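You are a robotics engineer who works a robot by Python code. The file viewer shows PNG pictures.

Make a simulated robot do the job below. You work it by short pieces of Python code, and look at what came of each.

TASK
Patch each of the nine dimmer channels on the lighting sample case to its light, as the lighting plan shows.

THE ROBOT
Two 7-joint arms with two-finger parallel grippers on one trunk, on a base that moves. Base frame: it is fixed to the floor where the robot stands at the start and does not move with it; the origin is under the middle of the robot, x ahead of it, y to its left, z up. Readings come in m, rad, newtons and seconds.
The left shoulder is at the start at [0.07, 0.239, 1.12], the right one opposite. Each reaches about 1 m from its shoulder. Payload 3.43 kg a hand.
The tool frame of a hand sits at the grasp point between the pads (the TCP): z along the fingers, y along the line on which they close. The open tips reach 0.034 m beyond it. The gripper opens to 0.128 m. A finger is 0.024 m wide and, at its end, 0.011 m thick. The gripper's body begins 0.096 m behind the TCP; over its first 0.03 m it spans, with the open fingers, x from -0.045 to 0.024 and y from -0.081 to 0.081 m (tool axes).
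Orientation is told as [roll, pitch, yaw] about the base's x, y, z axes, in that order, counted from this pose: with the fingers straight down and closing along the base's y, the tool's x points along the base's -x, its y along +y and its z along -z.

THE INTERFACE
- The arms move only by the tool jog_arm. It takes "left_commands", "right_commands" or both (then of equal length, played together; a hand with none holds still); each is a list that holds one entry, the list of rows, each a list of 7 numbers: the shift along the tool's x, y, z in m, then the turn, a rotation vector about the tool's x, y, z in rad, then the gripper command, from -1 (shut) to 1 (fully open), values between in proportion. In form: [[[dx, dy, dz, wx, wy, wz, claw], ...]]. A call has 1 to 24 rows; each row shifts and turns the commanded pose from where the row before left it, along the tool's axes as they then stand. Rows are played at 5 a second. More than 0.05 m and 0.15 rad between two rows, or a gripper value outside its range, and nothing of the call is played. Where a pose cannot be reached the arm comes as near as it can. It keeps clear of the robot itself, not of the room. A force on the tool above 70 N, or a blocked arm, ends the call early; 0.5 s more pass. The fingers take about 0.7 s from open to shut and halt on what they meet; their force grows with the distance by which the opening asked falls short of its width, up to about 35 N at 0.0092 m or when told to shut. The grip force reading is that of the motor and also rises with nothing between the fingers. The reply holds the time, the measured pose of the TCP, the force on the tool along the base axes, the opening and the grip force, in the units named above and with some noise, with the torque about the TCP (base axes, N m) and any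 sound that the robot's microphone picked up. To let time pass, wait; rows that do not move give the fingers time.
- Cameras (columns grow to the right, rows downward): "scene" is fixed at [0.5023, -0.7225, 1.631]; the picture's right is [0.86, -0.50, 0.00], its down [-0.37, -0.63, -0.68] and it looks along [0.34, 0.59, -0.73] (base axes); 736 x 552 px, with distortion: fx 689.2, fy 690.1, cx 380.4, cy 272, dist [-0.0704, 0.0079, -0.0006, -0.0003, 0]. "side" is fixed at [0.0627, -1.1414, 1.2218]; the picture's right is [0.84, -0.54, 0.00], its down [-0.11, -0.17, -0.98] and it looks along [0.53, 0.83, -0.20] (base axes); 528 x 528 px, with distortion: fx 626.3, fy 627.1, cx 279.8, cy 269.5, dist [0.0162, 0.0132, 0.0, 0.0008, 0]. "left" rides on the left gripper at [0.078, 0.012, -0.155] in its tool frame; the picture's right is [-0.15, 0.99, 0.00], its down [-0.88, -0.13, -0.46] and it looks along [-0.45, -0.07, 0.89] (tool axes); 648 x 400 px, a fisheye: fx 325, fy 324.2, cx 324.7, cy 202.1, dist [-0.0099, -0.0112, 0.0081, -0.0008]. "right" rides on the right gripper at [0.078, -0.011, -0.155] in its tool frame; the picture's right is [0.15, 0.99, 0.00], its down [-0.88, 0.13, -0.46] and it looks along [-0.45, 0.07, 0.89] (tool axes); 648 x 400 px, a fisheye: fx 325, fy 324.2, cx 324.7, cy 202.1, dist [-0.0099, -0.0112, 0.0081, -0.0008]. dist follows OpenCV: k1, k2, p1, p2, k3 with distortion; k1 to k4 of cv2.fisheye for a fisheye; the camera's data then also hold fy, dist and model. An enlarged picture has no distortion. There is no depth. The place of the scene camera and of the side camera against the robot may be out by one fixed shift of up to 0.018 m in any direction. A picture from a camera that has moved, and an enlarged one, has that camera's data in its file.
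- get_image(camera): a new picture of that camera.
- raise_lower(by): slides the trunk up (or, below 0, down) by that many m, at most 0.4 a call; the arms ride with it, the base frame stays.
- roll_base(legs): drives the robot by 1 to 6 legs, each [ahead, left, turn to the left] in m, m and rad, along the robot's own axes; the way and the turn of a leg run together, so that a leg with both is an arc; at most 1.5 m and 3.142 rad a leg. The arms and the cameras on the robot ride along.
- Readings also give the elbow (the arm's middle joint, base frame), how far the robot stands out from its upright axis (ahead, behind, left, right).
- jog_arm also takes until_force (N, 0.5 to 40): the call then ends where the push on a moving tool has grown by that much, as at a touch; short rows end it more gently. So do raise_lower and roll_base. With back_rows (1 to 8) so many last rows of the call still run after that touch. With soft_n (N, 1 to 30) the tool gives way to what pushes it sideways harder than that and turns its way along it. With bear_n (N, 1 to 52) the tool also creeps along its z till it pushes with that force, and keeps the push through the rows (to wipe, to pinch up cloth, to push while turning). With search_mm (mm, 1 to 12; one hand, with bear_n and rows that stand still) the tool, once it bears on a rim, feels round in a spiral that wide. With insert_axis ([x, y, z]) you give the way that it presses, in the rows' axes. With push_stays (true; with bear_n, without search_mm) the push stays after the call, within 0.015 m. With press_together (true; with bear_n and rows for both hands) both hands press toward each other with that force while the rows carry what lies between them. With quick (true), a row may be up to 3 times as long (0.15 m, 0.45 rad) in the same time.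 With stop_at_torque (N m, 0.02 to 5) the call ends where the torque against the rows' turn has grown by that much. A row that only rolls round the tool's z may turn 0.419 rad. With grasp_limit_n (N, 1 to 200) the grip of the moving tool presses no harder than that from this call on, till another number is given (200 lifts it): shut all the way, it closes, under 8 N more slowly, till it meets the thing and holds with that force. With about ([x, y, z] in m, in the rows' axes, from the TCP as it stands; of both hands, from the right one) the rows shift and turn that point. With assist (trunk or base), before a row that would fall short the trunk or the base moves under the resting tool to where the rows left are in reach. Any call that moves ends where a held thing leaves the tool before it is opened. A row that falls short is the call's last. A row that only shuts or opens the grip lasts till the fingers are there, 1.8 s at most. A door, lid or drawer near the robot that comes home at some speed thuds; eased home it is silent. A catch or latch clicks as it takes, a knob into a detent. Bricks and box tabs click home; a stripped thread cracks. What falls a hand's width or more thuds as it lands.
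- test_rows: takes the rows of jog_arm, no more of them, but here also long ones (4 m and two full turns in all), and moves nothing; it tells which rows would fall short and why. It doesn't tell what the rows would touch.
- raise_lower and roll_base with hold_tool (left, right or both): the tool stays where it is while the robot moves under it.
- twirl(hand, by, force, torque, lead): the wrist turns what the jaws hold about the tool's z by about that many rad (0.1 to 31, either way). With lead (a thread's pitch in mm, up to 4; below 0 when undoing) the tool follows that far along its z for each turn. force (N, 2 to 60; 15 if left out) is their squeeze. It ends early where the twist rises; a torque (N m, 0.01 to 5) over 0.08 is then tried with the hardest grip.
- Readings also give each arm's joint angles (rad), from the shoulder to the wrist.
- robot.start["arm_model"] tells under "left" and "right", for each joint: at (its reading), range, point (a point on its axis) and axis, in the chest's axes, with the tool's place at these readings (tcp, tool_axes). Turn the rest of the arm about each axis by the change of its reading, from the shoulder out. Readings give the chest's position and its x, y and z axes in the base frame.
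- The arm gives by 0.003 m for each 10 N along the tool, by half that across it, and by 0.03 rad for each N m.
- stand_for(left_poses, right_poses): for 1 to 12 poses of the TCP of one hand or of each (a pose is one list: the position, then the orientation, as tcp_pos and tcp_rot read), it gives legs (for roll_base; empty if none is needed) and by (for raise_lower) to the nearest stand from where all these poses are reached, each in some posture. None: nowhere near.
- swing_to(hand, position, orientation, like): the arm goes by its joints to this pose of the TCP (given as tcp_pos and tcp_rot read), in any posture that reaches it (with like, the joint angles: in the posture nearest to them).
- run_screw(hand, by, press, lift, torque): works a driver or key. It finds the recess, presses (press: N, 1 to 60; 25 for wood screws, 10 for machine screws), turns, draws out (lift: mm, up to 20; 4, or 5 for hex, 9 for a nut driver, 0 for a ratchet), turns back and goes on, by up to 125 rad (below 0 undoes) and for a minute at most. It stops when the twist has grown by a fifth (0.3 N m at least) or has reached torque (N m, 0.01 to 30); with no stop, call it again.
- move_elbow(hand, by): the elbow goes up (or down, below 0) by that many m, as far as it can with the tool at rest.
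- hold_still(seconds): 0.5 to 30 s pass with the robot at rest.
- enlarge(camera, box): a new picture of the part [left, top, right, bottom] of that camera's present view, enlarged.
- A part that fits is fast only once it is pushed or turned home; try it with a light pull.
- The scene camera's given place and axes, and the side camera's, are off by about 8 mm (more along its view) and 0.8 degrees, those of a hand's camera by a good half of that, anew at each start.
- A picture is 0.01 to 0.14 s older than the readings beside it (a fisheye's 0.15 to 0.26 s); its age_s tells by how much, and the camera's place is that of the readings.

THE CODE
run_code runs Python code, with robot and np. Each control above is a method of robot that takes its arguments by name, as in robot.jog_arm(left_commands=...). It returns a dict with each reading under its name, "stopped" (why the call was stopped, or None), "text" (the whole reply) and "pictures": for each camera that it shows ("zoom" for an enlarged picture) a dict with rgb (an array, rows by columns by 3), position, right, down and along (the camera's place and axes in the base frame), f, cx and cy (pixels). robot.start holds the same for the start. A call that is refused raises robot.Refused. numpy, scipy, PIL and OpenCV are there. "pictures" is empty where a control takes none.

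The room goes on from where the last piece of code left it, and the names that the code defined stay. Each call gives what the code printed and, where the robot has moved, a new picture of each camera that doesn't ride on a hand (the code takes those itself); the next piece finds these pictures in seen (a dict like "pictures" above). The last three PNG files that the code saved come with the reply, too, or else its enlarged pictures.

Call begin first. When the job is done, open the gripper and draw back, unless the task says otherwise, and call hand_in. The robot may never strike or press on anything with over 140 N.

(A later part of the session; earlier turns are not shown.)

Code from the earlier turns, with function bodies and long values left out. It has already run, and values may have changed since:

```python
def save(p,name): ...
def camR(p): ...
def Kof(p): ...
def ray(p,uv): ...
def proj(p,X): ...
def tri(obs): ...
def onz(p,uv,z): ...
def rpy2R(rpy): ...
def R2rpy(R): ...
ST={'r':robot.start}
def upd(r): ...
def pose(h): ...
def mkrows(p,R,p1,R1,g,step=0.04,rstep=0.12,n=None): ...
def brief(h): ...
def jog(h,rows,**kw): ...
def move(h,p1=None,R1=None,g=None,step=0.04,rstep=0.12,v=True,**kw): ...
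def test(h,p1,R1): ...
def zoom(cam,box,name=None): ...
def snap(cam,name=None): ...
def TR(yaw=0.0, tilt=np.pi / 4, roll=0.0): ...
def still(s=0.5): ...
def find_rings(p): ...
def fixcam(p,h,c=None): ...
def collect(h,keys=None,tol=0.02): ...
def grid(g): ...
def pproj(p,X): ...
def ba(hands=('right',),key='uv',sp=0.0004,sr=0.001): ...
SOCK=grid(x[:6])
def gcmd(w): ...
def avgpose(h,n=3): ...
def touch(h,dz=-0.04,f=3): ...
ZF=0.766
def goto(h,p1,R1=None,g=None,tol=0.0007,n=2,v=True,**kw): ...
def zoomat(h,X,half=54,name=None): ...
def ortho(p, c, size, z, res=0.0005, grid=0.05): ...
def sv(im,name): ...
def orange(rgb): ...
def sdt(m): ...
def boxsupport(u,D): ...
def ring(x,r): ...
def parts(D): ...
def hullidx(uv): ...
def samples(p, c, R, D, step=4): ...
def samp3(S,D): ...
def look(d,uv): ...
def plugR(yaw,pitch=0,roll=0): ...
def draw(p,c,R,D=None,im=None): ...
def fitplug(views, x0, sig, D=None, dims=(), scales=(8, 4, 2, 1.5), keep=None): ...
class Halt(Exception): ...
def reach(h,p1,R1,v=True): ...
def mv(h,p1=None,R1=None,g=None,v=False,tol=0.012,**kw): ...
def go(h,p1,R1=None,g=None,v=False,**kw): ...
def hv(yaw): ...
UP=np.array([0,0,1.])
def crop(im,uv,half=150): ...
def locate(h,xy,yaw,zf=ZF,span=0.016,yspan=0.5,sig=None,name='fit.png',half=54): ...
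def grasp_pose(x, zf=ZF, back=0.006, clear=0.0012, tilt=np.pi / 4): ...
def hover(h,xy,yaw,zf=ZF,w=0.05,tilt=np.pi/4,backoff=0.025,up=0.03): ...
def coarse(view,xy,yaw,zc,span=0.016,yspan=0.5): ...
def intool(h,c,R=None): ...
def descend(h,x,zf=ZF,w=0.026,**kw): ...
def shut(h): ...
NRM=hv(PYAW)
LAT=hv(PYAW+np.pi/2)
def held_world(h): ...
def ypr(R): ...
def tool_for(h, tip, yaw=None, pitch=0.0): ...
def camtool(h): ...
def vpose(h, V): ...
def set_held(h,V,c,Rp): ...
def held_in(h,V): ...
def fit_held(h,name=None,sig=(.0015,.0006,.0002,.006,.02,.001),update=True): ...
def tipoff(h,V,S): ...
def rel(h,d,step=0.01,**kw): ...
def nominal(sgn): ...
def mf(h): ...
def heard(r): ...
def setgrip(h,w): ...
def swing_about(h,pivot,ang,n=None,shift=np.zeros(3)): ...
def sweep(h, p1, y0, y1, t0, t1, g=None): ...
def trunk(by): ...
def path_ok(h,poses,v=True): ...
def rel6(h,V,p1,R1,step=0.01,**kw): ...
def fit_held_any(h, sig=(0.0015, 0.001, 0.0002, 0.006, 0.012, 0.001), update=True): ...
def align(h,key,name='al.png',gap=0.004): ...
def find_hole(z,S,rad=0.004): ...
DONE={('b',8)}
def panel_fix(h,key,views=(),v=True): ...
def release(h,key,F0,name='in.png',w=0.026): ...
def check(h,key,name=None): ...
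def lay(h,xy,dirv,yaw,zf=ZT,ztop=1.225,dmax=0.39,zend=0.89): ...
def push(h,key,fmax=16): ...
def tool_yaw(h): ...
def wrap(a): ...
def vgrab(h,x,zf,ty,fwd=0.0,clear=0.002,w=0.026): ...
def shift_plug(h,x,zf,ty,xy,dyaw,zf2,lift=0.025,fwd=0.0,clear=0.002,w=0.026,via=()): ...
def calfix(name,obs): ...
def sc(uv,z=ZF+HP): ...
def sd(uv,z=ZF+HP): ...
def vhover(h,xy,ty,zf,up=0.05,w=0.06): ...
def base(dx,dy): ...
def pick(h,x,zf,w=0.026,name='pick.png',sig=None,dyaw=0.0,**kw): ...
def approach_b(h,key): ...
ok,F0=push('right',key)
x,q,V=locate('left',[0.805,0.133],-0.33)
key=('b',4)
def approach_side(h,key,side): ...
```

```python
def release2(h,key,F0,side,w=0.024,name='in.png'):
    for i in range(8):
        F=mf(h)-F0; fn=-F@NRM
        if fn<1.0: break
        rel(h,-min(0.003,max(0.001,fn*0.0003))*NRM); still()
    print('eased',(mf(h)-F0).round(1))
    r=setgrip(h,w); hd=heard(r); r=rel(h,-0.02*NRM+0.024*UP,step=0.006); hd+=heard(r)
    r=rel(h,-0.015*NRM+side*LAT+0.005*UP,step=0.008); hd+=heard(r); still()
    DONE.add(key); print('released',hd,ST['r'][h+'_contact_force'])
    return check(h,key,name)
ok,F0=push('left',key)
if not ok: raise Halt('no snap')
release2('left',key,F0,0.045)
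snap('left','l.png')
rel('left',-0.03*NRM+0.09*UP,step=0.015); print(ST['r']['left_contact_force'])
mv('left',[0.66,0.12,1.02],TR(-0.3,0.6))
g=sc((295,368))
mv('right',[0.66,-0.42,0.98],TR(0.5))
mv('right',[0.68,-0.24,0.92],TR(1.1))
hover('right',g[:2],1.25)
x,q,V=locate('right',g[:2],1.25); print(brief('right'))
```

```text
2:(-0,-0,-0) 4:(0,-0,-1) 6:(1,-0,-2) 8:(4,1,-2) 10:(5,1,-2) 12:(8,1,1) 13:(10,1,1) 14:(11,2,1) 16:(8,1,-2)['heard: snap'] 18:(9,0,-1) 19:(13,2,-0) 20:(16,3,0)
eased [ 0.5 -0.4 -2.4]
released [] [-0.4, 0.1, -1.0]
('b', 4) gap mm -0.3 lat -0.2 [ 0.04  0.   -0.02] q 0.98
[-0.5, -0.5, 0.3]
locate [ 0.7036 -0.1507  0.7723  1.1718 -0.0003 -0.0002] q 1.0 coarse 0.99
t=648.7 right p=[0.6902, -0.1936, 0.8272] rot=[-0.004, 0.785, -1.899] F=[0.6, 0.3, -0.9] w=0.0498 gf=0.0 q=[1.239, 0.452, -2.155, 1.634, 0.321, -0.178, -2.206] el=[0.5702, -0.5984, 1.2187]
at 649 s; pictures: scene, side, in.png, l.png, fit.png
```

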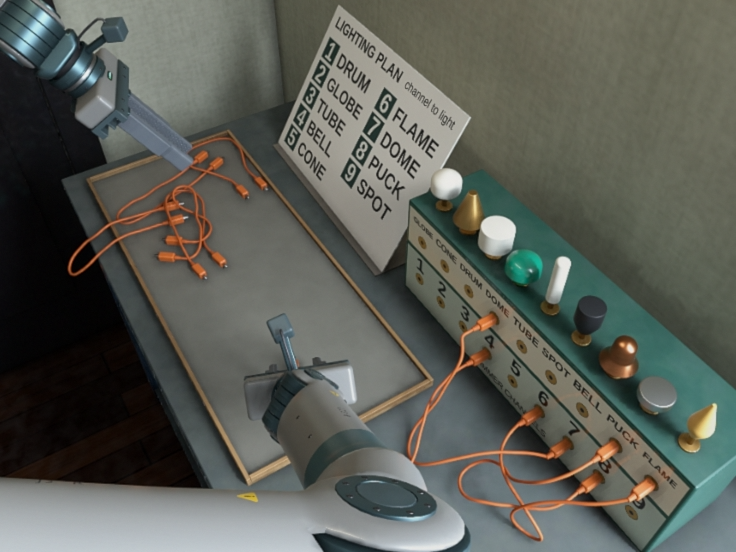

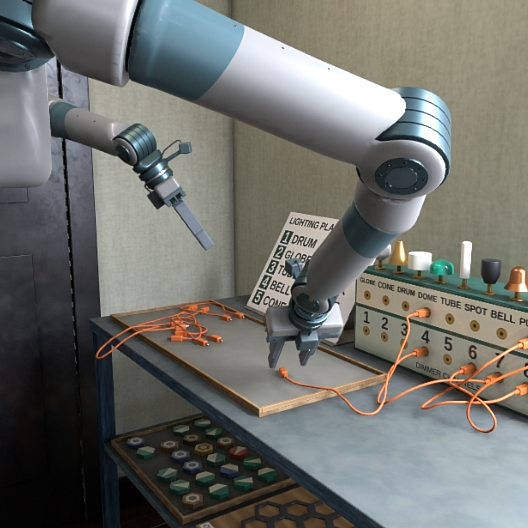

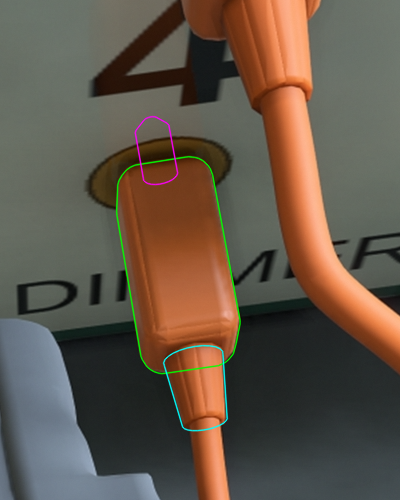

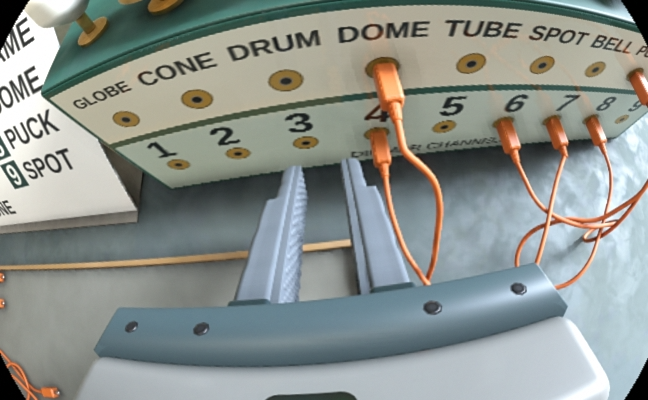

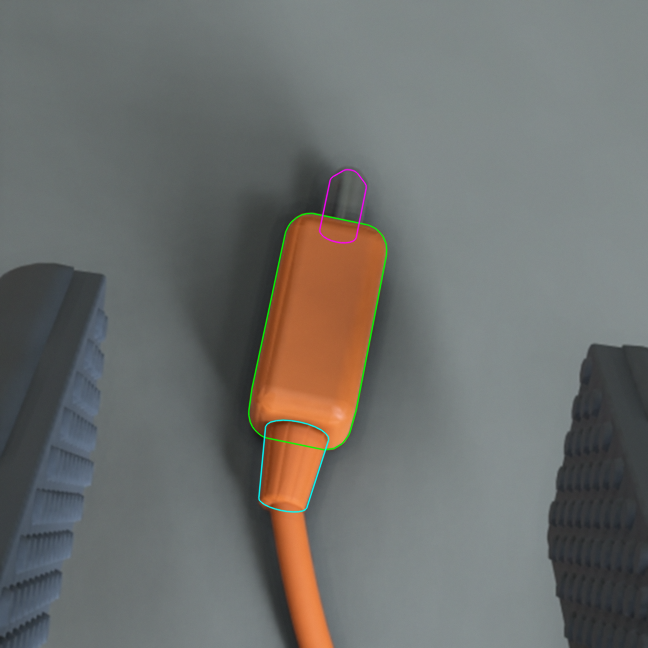

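```python
pick('right',x,ZF)
rel('right',0.06*UP,step=0.02)
mv('right',[0.72,-0.33,0.94],TR(0.6),rstep=0.1,step=0.025)
key=('t',7)
mv('right',[0.80,-0.45,0.96],TR(0.05),rstep=0.1,step=0.025)
p,R=tool_for('right',SOCK[key]-0.045*NRM+0.02*UP); mv('right',p,R,step=0.015,until_force=5)
o=align('right',key); print(brief('right'))
snap('right','r.png')
```

```text
locate [ 0.7039 -0.1501  0.7723  1.1719 -0.0002  0.0138] q 1.0 coarse 1.0
locate [ 0.7043 -0.1502  0.7723  1.167  -0.0005  0.0033] q 1.0 coarse 1.0
in tool [-0.0038 -0.0002  0.0334] F [0.3, -0.1, 1.1]
shut w 0.0118 gf 34.3 F [0.3, -0.2, 1.2]
held shift [ 0.1 -0.1  0.1] mm [ 0.001 -0.002 -0.   ] q 0.99
held shift [-0.  -0.2  0. ] mm [-0.003 -0.     0.   ] q 0.76
panel b5 b9 t5 t6 t7 shift mm [-0.1 -1.7 -0.5] rms 0.42
tip [-14.9  -0.3   0.4]
held shift [ 0.1 -0.2  0. ] mm [-0. -0. -0.] q 0.72
panel b5 b9 t6 t7 shift mm [-0.  -0.4 -0.1] rms 0.12
tip [-4.5  0.3 -1.5]
held shift [ 0.1 -0.1  0. ] mm [-0.  0.  0.] q 0.68
panel b5 b9 t6 t7 shift mm [-0.1 -1.8 -0.1] rms 0.46
tip [-3.9 -0.2 -0.5]
t=667.2 right p=[0.9047, -0.4659, 0.921] rot=[0.005, 0.785, -3.107] F=[0.4, 0.1, -0.8] w=0.0118 gf=34.9 q=[1.192, 0.707, -1.723, 1.532, 0.419, -0.808, -1.766] el=[0.5187, -0.6956, 1.2284]
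at 667 s; pictures: scene, side, pick.png, al.png, r.png
```

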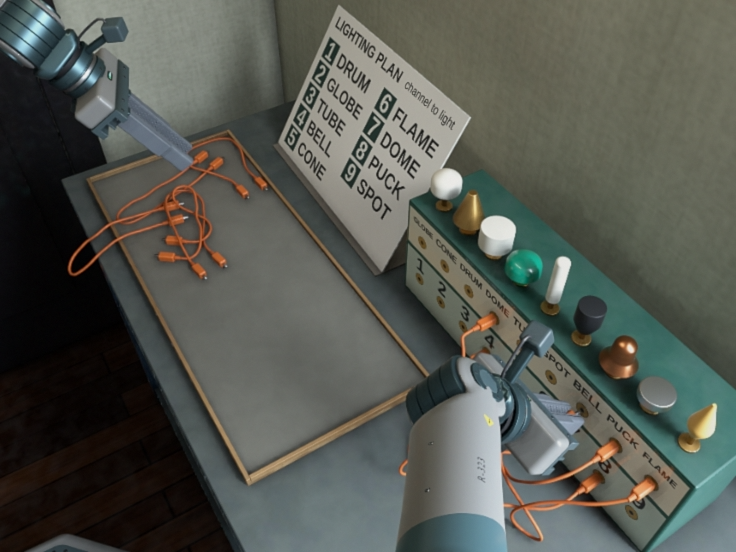

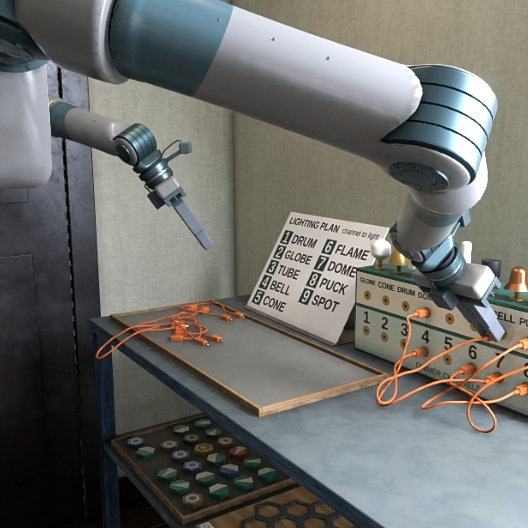

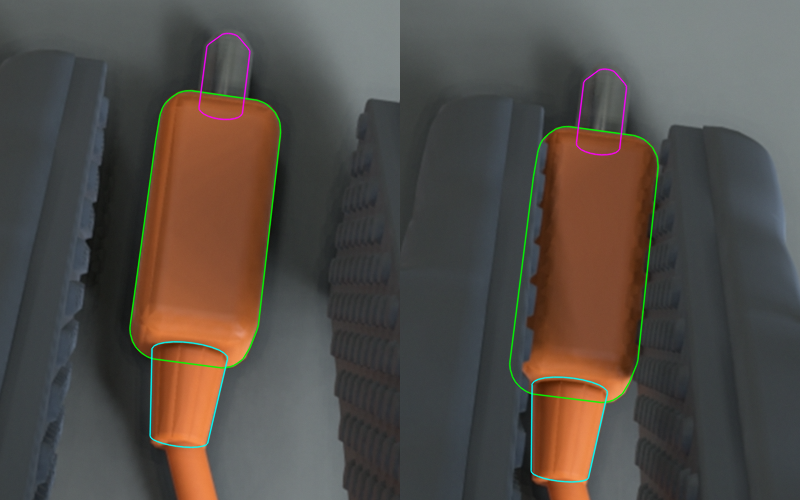

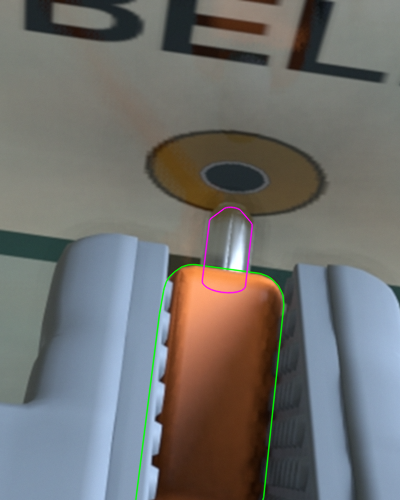

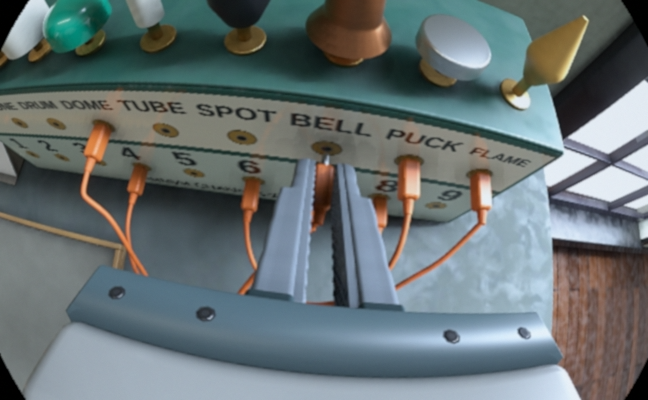

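```python
ok,F0=push('right',key)
if not ok: raise Halt('no snap')
release('right',key,F0)
rel('right',-0.05*NRM+0.06*UP,step=0.015); print(ST['r']['right_contact_force'])
mv('right',[0.66,-0.62,1.05],TR(-0.1,0.6))
mv('left',[0.64,0.21,0.92],TR(0.0,0.4),g=1.0); still()
zoomat('left',[0.675,0.23,0.773],half=85,name='a.png')
zoom('scene',[140,160,260,290],'b.png')
```

```text
2:(0,-0,-0) 4:(0,-0,-0) 6:(2,-1,-2) 8:(3,-1,-1) 10:(6,-1,-1) 12:(8,-1,0) 13:(10,-0,-1) 14:(10,-0,-0) 16:(8,-1,-0)['heard: snap'] 18:(8,-1,-1) 19:(9,-1,-1) 20:(13,-2,-0) 21:(16,-3,3)
eased [-0.4 -1.3 -0.4]
released [] [0.2, -0.1, 0.2]
('t', 7) gap mm -0.1 lat -0.0 [ 0.03 -0.   -0.03] q 0.81
[-0.5, 1.3, 0.1]
at 693 s; pictures: scene, side, in.png, a.png, b.png
```

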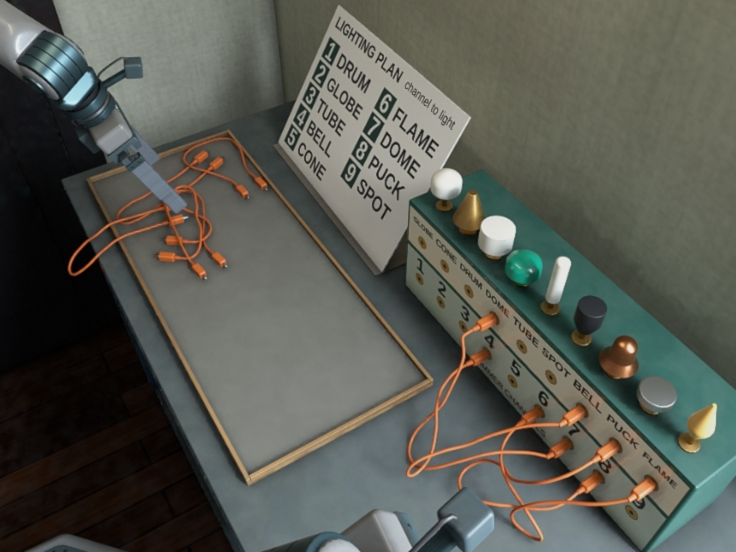

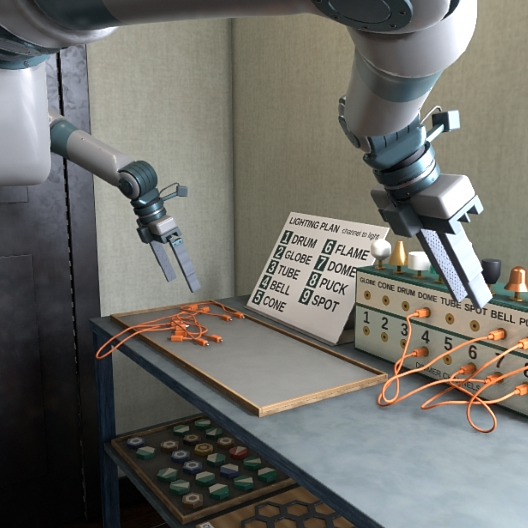

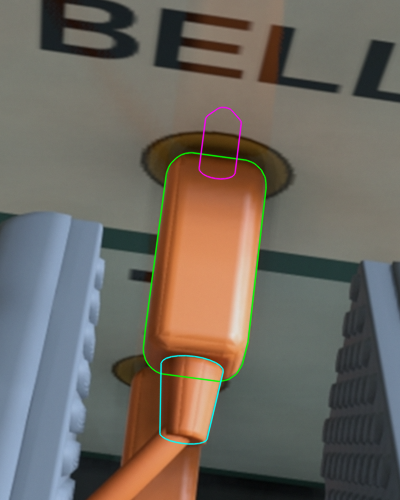

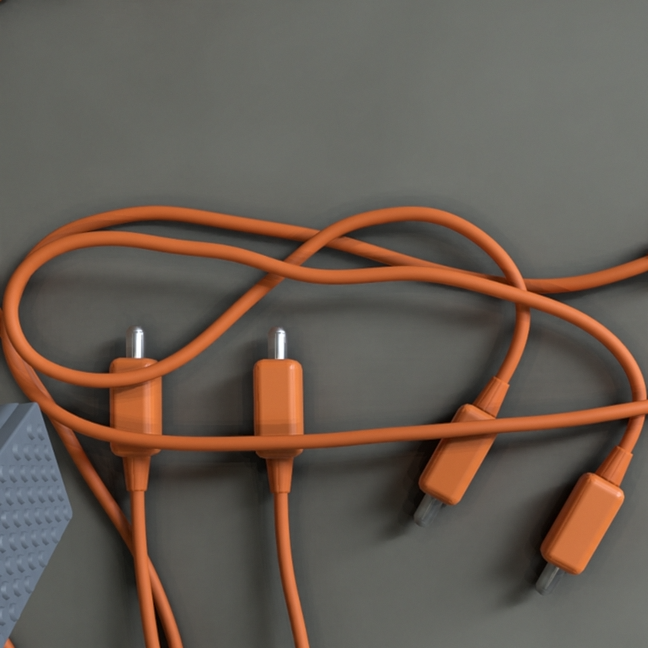

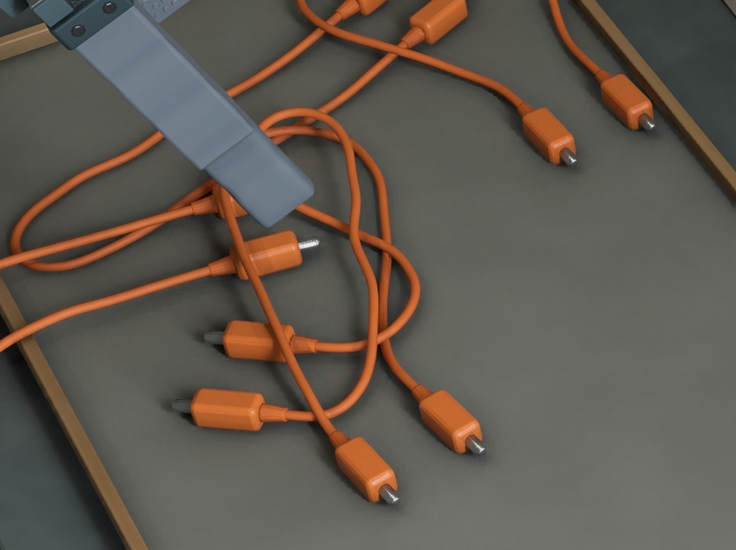

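```python
mv('left',[0.66,0.12,1.0],TR(-0.8,0.7),g=gcmd(0.05))
mv('right',[0.62,-0.60,1.10],TR(-0.1,0.6))
trunk(-0.05); base(0,0.15)
mv('left',[0.77,0.30,0.93],TR(-1.3)); print(brief('left'),ST['r']['stands out'])
hover('left',[0.794,0.26],-1.52)
x,q,V=locate('left',[0.794,0.26],-1.52); print(brief('left'),ST['r']['stands out'])
```

```text
None [0.1315, -0.2007, 1.3146]
base None [0.1299, -0.0484, 0.001]
left hand would fall short: row 1, 2, 3, 4 (row 1: joint 3, 7 at its end (1 is at the shoulder); short by 0.01 m and 0.052 rad; another posture of the arm reaches the last pose; with assist the robot looks for a place from which the rows are in reach)
Traceback (most recent call last):
  File "code70", line 5, in <module>
    mv('left',[0.77,0.30,0.93],TR(-1.3)); print(brief('left'),ST['r']['stands out'])
    ~~^^^^^^^^^^^^^^^^^^^^^^^^^^^^^^^^^^
  File "code19", line 15, in mv
    if not reach(h,p1,R1): raise Halt('out of reach')
                           ^^^^^^^^^^^^^^^^^^^^^^^^^^
Halt: out of reach
at 700 s; pictures: scene, side
```

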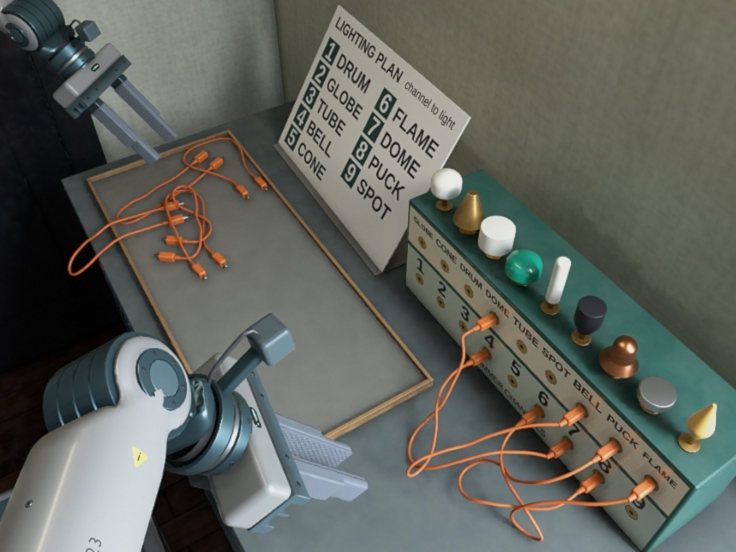

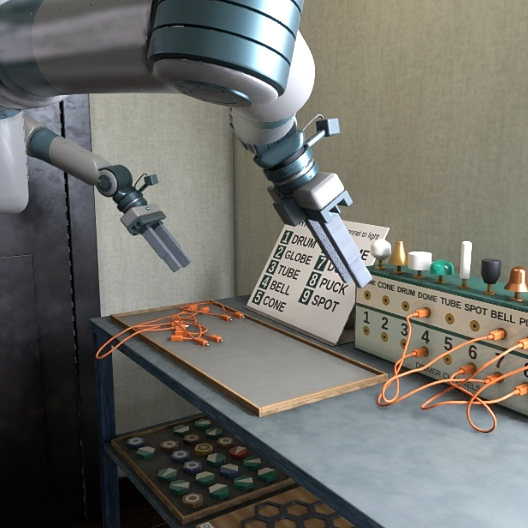

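```python
print(brief('left'))
for pts in ([([0.70,0.2,0.90],TR(-0.2)),([0.74,0.2,0.87],TR(-1.0)),([0.78,0.3,0.87],TR(-1.52)),([0.79,0.29,0.80],TR(-1.52)),([0.77,0.25,1.05],TR(-1.3)),([0.7,-0.1,1.0],TR(-1.1))],
            [([0.70,0.2,0.92],TR(-0.2,0.95)),([0.74,0.2,0.88],TR(-1.0,0.95)),([0.78,0.3,0.87],TR(-1.52)),([0.79,0.29,0.80],TR(-1.52)),([0.77,0.25,1.05],TR(-1.3)),([0.7,-0.1,1.0],TR(-1.1))]):
    path_ok('left',pts)
```

```text
t=699.7 left p=[0.6577, 0.2709, 0.9466] rot=[0.0, 0.702, 2.34] F=[-0.1, 0.2, 0.2] w=0.05 gf=0.1 q=[1.354, 1.306, -1.888, 2.119, 1.094, -0.464, -2.957] el=[0.3321, 0.5957, 1.2729]
every row is in reach
every row is in reach
at 700 s; pictures: scene, side
```

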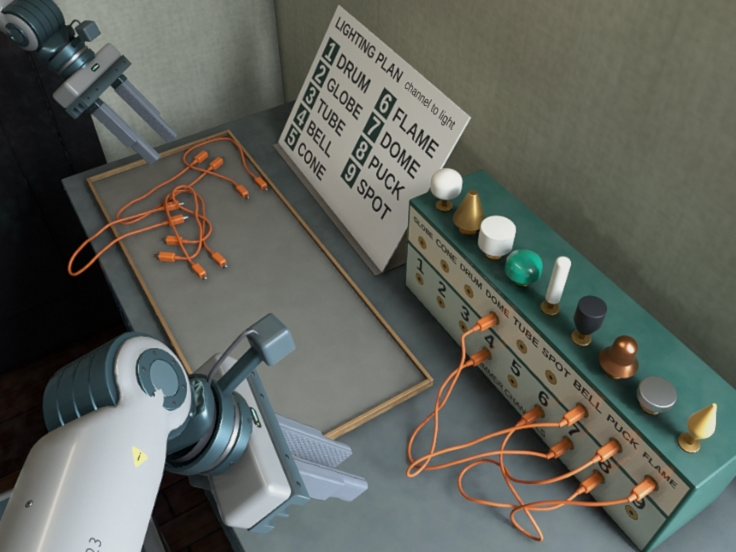

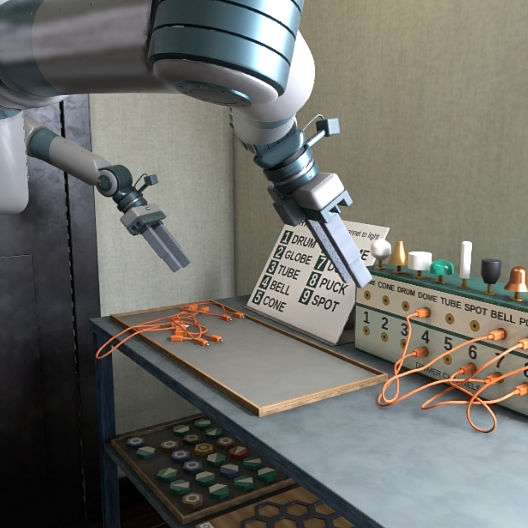

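```python
mv('left',[0.70,0.2,0.92],TR(-0.2,0.9)); mv('left',[0.74,0.2,0.88],TR(-1.0,0.9)); print(brief('left'))
hover('left',[0.794,0.26],-1.52)
x,q,V=locate('left',[0.794,0.26],-1.52); print(brief('left'),ST['r']['stands out'])
```

```text
t=704.1 left p=[0.7396, 0.1997, 0.8795] rot=[-0.001, 0.905, 2.141] F=[0.9, 0.4, 0.3] w=0.05 gf=0.1 q=[1.435, 0.96, -2.229, 1.731, 0.463, 0.106, -2.36] el=[0.4583, 0.5245, 1.2583]
locate [ 0.7928  0.2607  0.7723 -1.4585  0.0002  0.0005] q 1.0 coarse 1.0
t=707.4 left p=[0.7911, 0.3083, 0.8297] rot=[0.0, 0.781, 1.619] F=[0.5, 0.4, -0.7] w=0.05 gf=0.1 q=[1.326, 0.726, -2.232, 0.878, -0.155, 1.019, -2.096] el=[0.5199, 0.4554, 1.2136] [0.726, 0.299, 0.597, 0.732]
at 707 s; pictures: scene, side, fit.png
```

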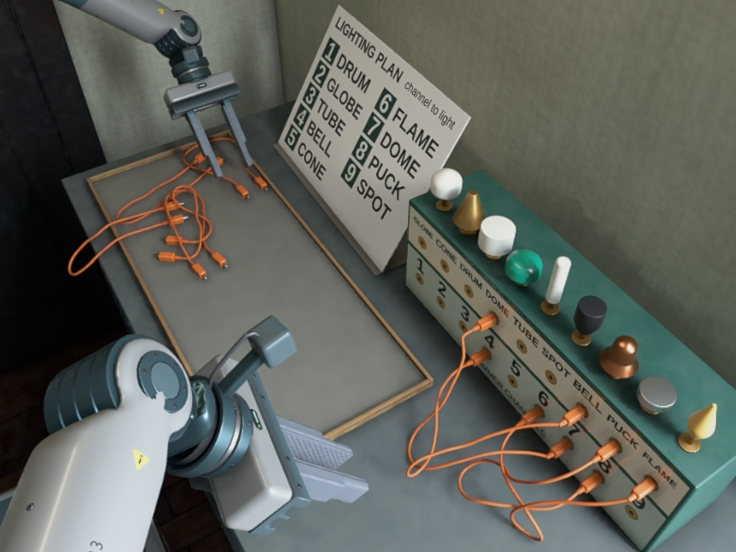

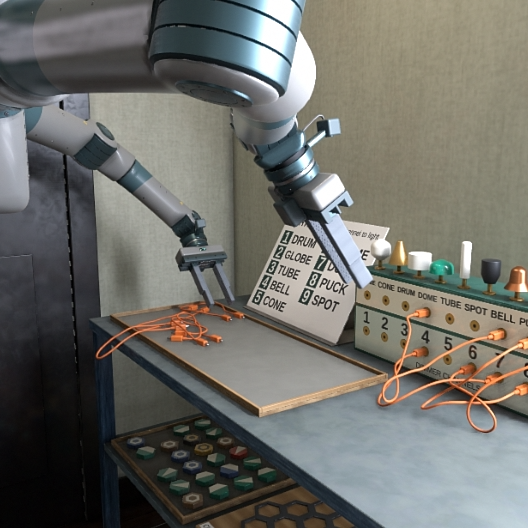

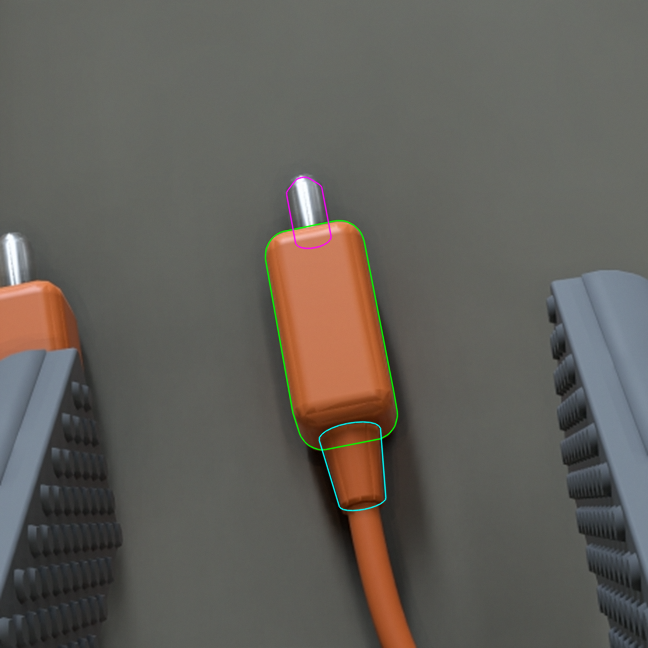

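```python
pick('left',x,ZF)
rel('left',0.06*UP,step=0.02)
mv('left',[0.78,0.28,1.09],TR(-1.4),step=0.02)
zoom('side',[110,190,350,430],'a.png')
mv('left',[0.79,0.12,1.11],TR(-1.3),step=0.02); print(brief('left'))
mv('left',[0.76,-0.08,1.02],TR(-1.1),step=0.02); print(brief('left'))
mv('left',[0.70,-0.20,0.94],TR(-1.1),step=0.02); still(); print(brief('left'))
zoom('side',[140,260,380,500],'b.png')
```

```text
locate [ 0.7932  0.2608  0.7723 -1.4602  0.0003 -0.0101] q 1.0 coarse 1.0
locate [ 0.7953  0.2611  0.7723 -1.4573  0.0003 -0.0013] q 1.0 coarse 1.0
in tool [-0.004   0.0008  0.0324] F [0.4, 0.6, 0.3]
shut w 0.0117 gf 34.7 F [-0.3, 0.5, 0.0]
held shift [ 0.8  0.3 -0.1] mm [ 0.003  0.003 -0.   ] q 0.97
t=719.3 left p=[0.7906, 0.1195, 1.1088] rot=[0.004, 0.782, 1.84] F=[0.4, 0.0, -0.2] w=0.0117 gf=35.3 q=[1.934, 0.794, -2.236, 1.719, -0.644, 0.55, -1.016] el=[0.5045, 0.4794, 1.4098]
t=722.4 left p=[0.7597, -0.0786, 1.0189] rot=[-0.004, 0.785, 2.044] F=[-0.8, -0.4, -0.1] w=0.0117 gf=35.1 q=[1.974, 0.211, -2.557, 1.874, -0.428, -0.215, -0.719] el=[0.5963, 0.2641, 1.4544]
t=725.3 left p=[0.7011, -0.2021, 0.9433] rot=[-0.003, 0.785, 2.044] F=[-0.2, 0.0, 0.2] w=0.0117 gf=35.3 q=[1.815, -0.08, -2.522, 1.815, -0.14, -0.447, -0.862] el=[0.6202, 0.1377, 1.39]
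at 725 s; pictures: scene, side, pick.png, a.png, b.png
```

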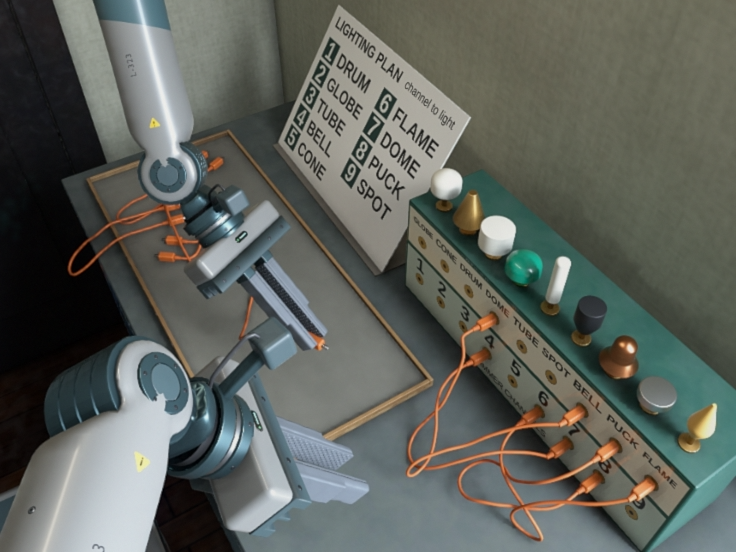

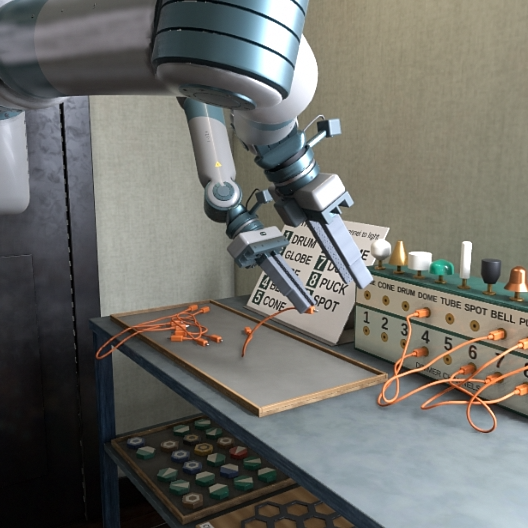

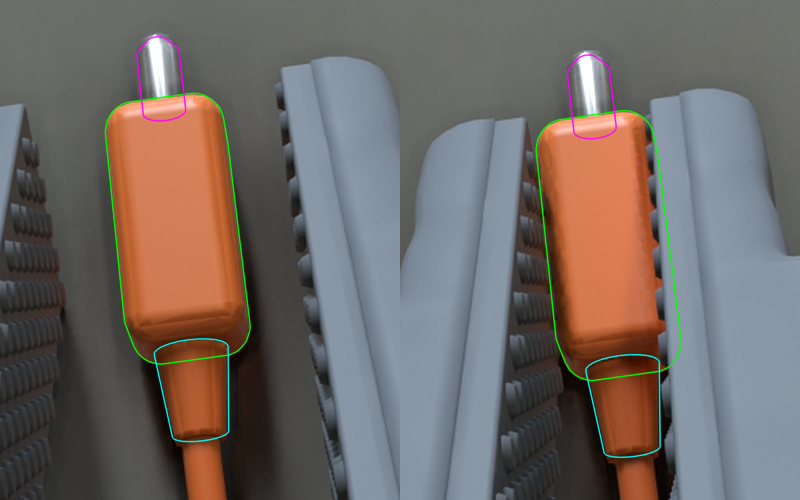

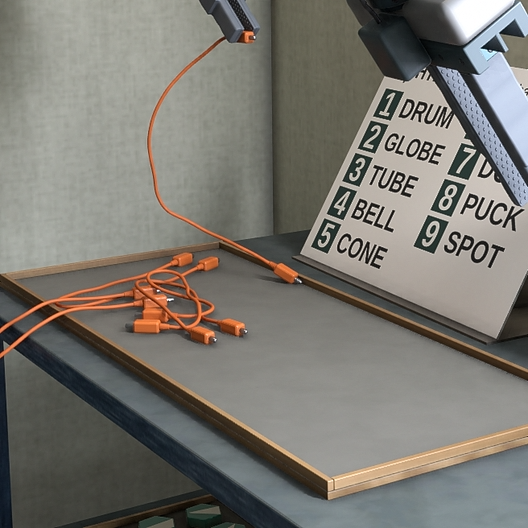

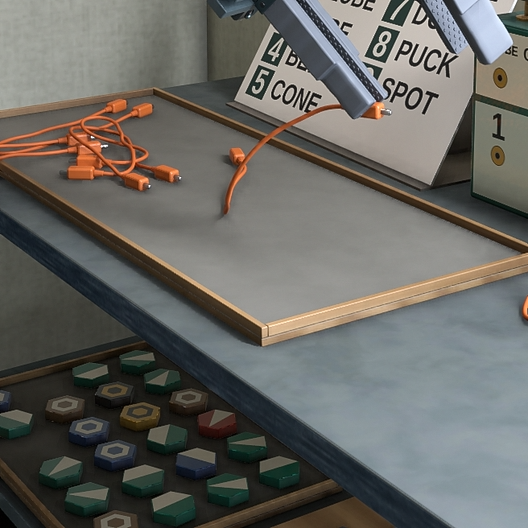

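```python
base(0,-0.15); trunk(0.04)
mv('left',[0.66,-0.44,0.92],TR(-1.1),step=0.02); still(); print(brief('left'))
key=('t',2)
mv('left',[0.72,-0.30,0.95],TR(-0.5),step=0.025)
p,R=tool_for('left',SOCK[key]-0.06*NRM+0.01*UP); mv('left',p,R,step=0.02,rstep=0.1)
o=align('left',key); print(brief('left'))
snap('left','l.png')
```

```text
base None [0.1285, -0.2031, -0.001]
None [0.1338, -0.2057, 1.3564]
t=730.8 left p=[0.6593, -0.4416, 0.9219] rot=[0.0, 0.782, 2.039] F=[0.1, -0.6, 0.1] w=0.0117 gf=35.1 q=[1.559, -0.157, -2.354, 1.656, 0.185, -0.531, -1.314] el=[0.6179, -0.0557, 1.3311]
held shift [ 0.  -0.  -0.1] mm [-0.004  0.001 -0.   ] q 0.97
panel b1 b3 t1 t2 t3 shift mm [ 0.3 -1.   0.7] rms 0.49
tip [-15.1   0.3   0.8]
held shift [ 0.  -0.  -0.1] mm [-0.003  0.001 -0.   ] q 0.97
panel b1 b3 t1 t2 t3 shift mm [ 0.1  0.2 -0.1] rms 0.27
tip [-4.2 -0.2  0.9]
held shift [ 0.  -0.  -0.1] mm [-0.003  0.001  0.   ] q 0.97
panel b1 b3 t1 t2 t3 shift mm [0.8 0.4 0.2] rms 0.41
tip [-3.8 -0.6 -0.7]
t=739.7 left p=[0.8935, -0.1823, 0.9195] rot=[0.0, 0.791, -3.108] F=[0.1, 0.7, -0.7] w=0.0117 gf=35.2 q=[1.463, 0.143, -2.164, 1.421, 0.581, -1.009, -1.223] el=[0.6227, 0.0712, 1.2832]
at 740 s; pictures: scene, side, al.png, l.png
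```

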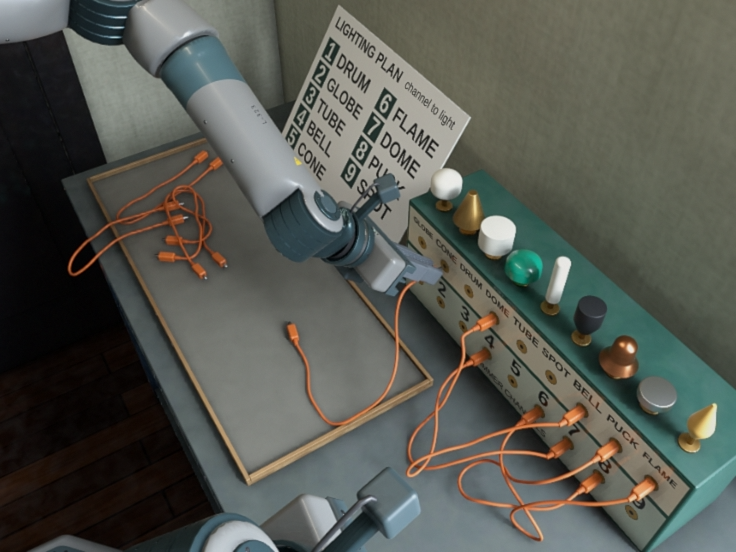

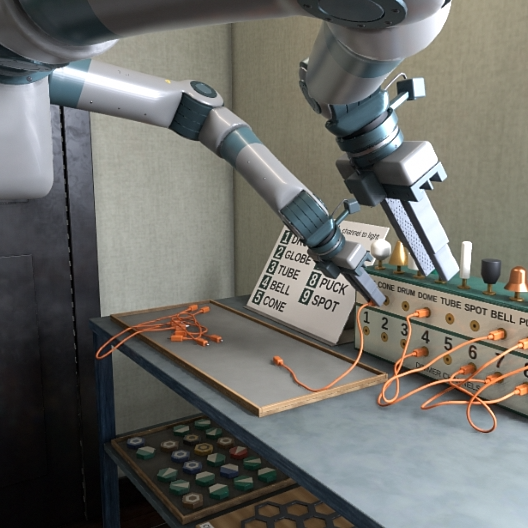

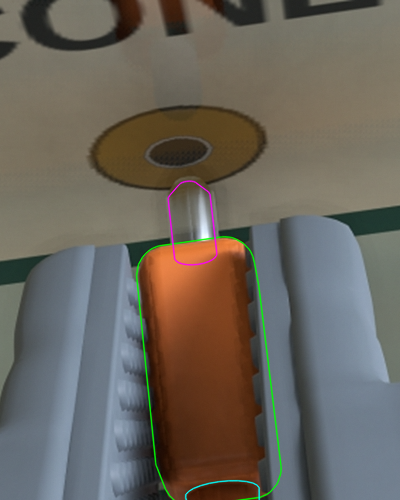

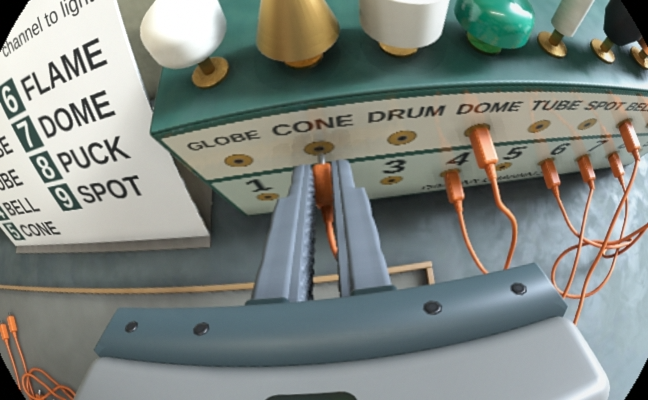

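```python
rel('left',-0.6*(o[1]*LAT+o[2]*UP))
ok,F0=push('left',key)
if not ok: raise Halt('no snap')
release('left',key,F0)
rel('left',-0.05*NRM+0.06*UP,step=0.015)
mv('left',[0.68,0.16,1.02],TR(-0.2,0.7))
g=sc((293,332))
mv('right',[0.66,-0.40,0.98],TR(0.5))
mv('right',[0.70,-0.19,0.92],TR(1.1))
hover('right',g[:2],1.35)
x,q,V=locate('right',g[:2],1.35); print(brief('right'))
```

```text
2:(-0,-0,-0) 4:(1,1,-2) 6:(3,0,-3) 8:(5,2,-1) 10:(6,2,-0) 12:(9,2,0) 13:(10,2,0) 14:(7,1,-1) 16:(8,1,-2)['heard: snap'] 18:(10,2,-0) 19:(12,1,1) 20:(13,2,1) 21:(17,3,2)
eased [2.3 1.4 0.2]
released [] [-0.6, -0.6, 0.6]
('t', 2) gap mm -0.2 lat -0.3 [ 0.04  0.   -0.  ] q 0.88
locate [ 0.7316 -0.0888  0.7723  1.362  -0.001   0.0083] q 1.0 coarse 0.99
t=772.6 right p=[0.7184, -0.1334, 0.8311] rot=[-0.002, 0.785, -1.794] F=[0.0, 0.1, -0.2] w=0.0498 gf=0.1 q=[1.333, 0.262, -2.264, 1.471, 0.572, -0.037, -2.342] el=[0.6048, -0.5285, 1.2357]
at 773 s; pictures: scene, side, in.png, fit.png
```

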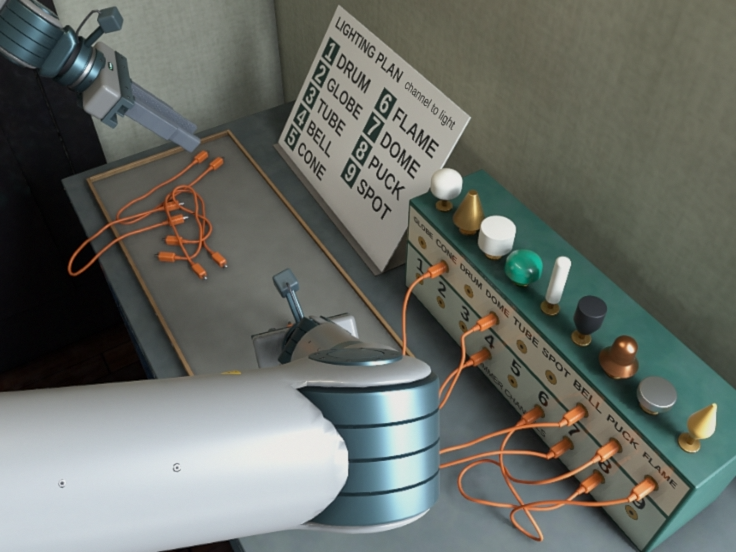

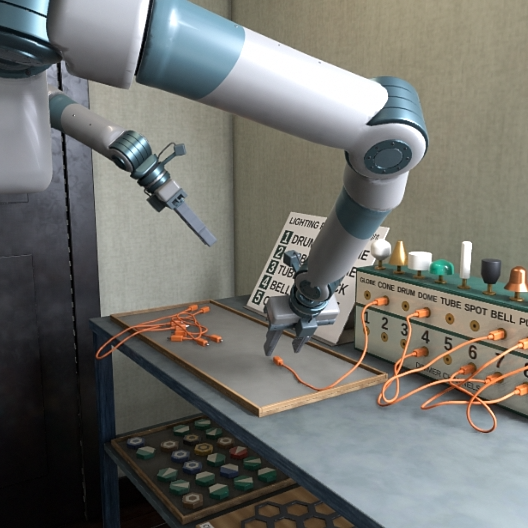

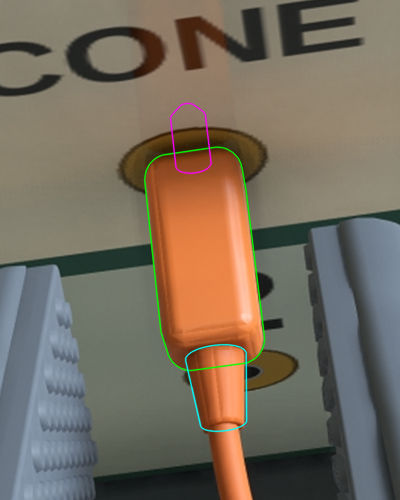

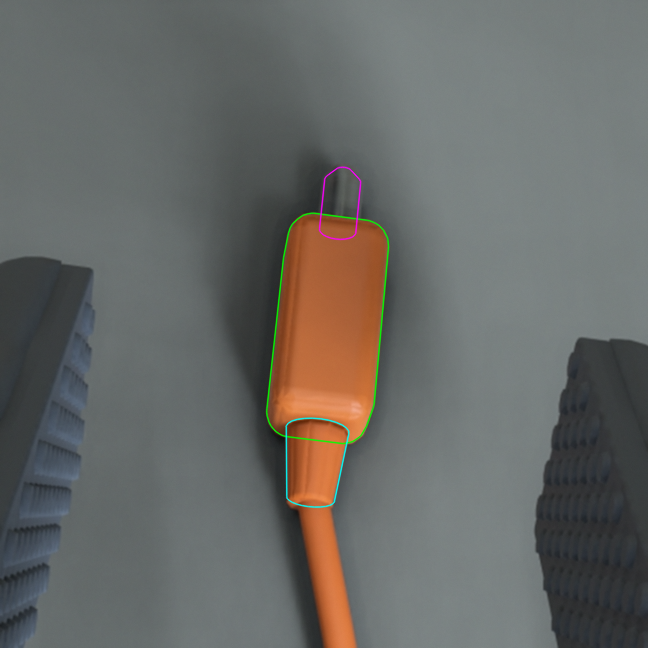

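```python
pick('right',x,ZF)
rel('right',0.06*UP,step=0.02)
mv('right',[0.72,-0.24,0.94],TR(0.6),rstep=0.1,step=0.025)
key=('b',5)
mv('right',[0.80,-0.36,0.96],TR(0.05),rstep=0.1,step=0.025)
approach_side('right',key,-0.012)
o=align('right',key); print(brief('right'))
snap('right','r.png')
```

```text
locate [ 0.7297 -0.0887  0.7723  1.3654 -0.0003  0.0108] q 0.99 coarse 1.0
locate [ 0.7316 -0.088   0.7723  1.3632 -0.0005  0.004 ] q 1.0 coarse 1.0
in tool [-0.0038  0.0006  0.0352] F [0.2, -0.5, 0.0]
shut w 0.0118 gf 35.0 F [-0.8, -0.7, -0.2]
held shift [ 0.6 -0.2  0. ] mm [ 0.005 -0.    -0.   ] q 1.0
F [0.19 0.05 0.17]
held shift [ 0.1 -0.1 -0.1] mm [-0.002  0.001  0.   ] q 0.99
panel b3 b5 t5 t6 shift mm [-0.4 -0.5 -1. ] rms 0.5
tip [-16.8  -0.5   0.7]
held shift [-0.  -0.1 -0.1] mm [-0.     0.001  0.   ] q 1.0
panel b3 b5 t5 t6 shift mm [ 0.4 -0.9  0. ] rms 0.4
tip [-4.4  0.6 -0.7]
held shift [-0.  -0.1 -0. ] mm [-0.     0.001  0.   ] q 1.0
panel b3 b5 t5 t6 shift mm [ 0.4 -0.8  0.1] rms 0.4
tip [-4.4  0.5 -0.8]
t=793.6 right p=[0.8973, -0.3517, 0.8411] rot=[-0.006, 0.779, -3.115] F=[-0.3, -0.4, -0.6] w=0.0118 gf=34.8 q=[1.023, 0.463, -1.616, 1.372, 0.281, -0.895, -1.721] el=[0.5373, -0.6051, 1.1463]
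at 794 s; pictures: scene, side, pick.png, al.png, r.png
```

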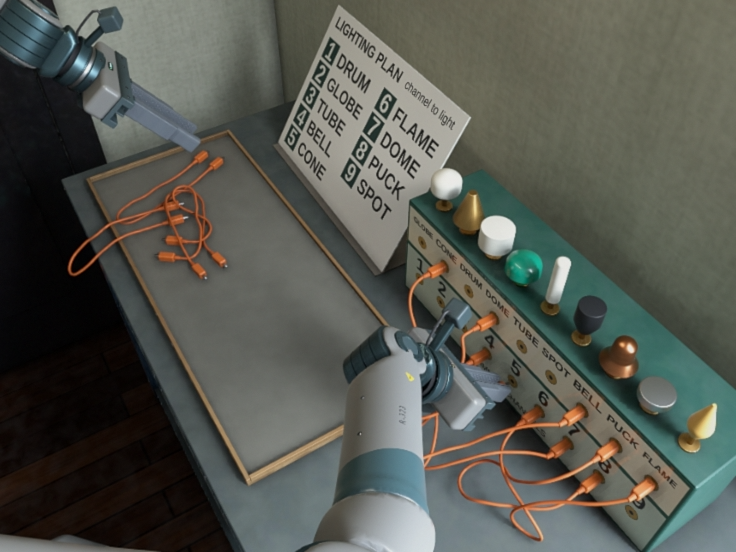

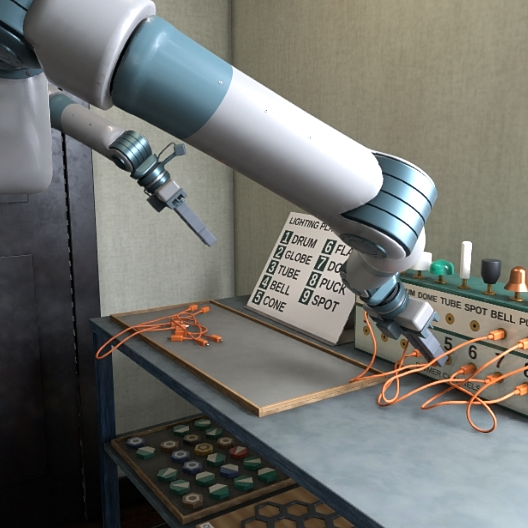

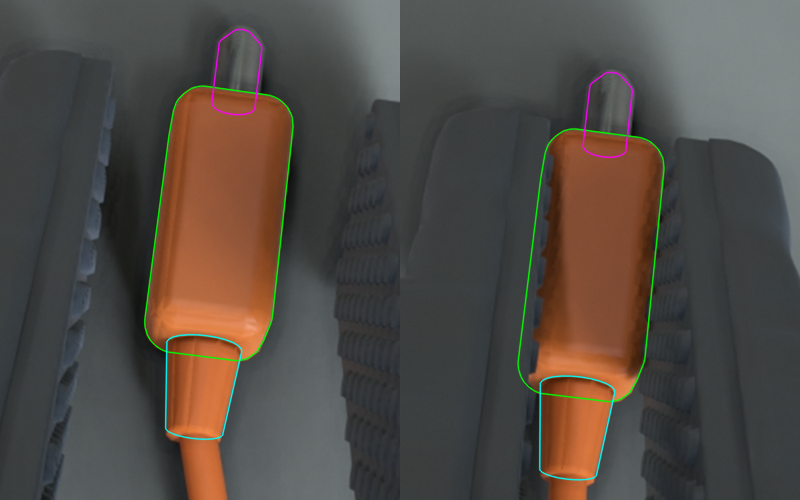

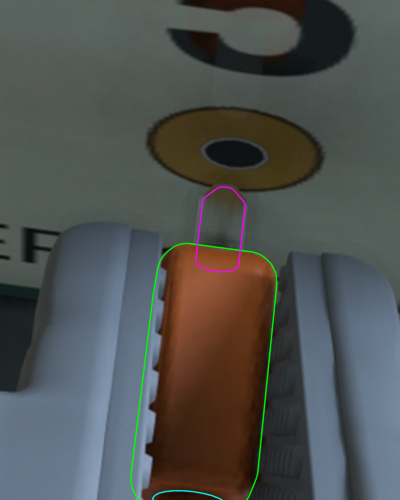

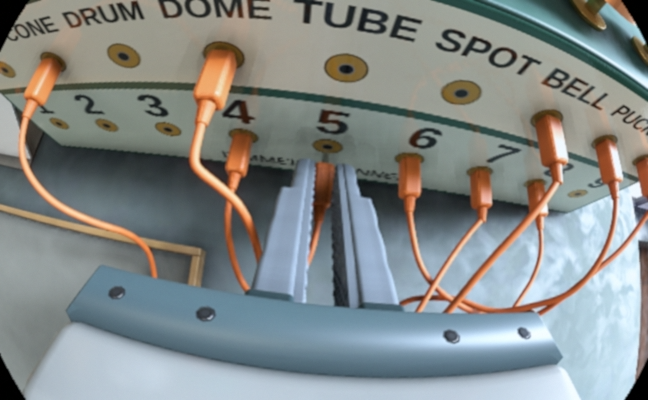

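```python
rel('right',-0.6*(o[1]*LAT+o[2]*UP))
ok,F0=push('right',key)
if not ok: raise Halt('no snap')
release('right',key,F0)
rel('right',-0.03*NRM+0.09*UP,step=0.015); print(ST['r']['right_contact_force'])
mv('right',[0.62,-0.64,1.10],TR(-0.1,0.6))
mv('left',[0.66,0.05,0.98],TR(-0.2,0.85))
base(0,0.12)
mv('left',[0.70,0.14,0.92],TR(-0.2,0.9)); mv('left',[0.70,0.14,0.89],TR(-1.0,0.9))
hover('left',[0.69,0.115],-1.4,up=0.035)
x,q,V=locate('left',[0.69,0.115],-1.4); print(brief('left'))
```

```text
2:(0,-0,-0) 4:(0,-0,-2) 6:(2,-1,-3) 8:(5,-1,-1) 10:(6,-1,-1) 12:(9,-1,-1) 13:(10,-1,-0) 14:(10,-1,-1) 16:(8,-1,-2)['heard: snap'] 17:(11,-1,-0) 18:(13,-2,0) 19:(15,-2,1)
eased [ 1.5 -1.6 -2. ]
released [] [-0.1, -0.6, -0.2]
('b', 5) gap mm -0.2 lat -0.2 [ 0.04  0.   -0.01] q 0.96
[0.4, 0.5, 0.2]
base None [0.131, -0.0822, -0.0]
locate [ 0.6903  0.1169  0.7723 -1.355   0.0004  0.0012] q 1.0 coarse 1.0
t=826.0 left p=[0.6816, 0.1596, 0.834] rot=[-0.003, 0.779, 1.739] F=[-0.4, 0.2, 0.7] w=0.0498 gf=0.1 q=[1.246, 0.894, -2.101, 1.548, -0.508, 0.41, -1.745] el=[0.468, 0.4719, 1.244]
at 826 s; pictures: scene, side, in.png, fit.png
```

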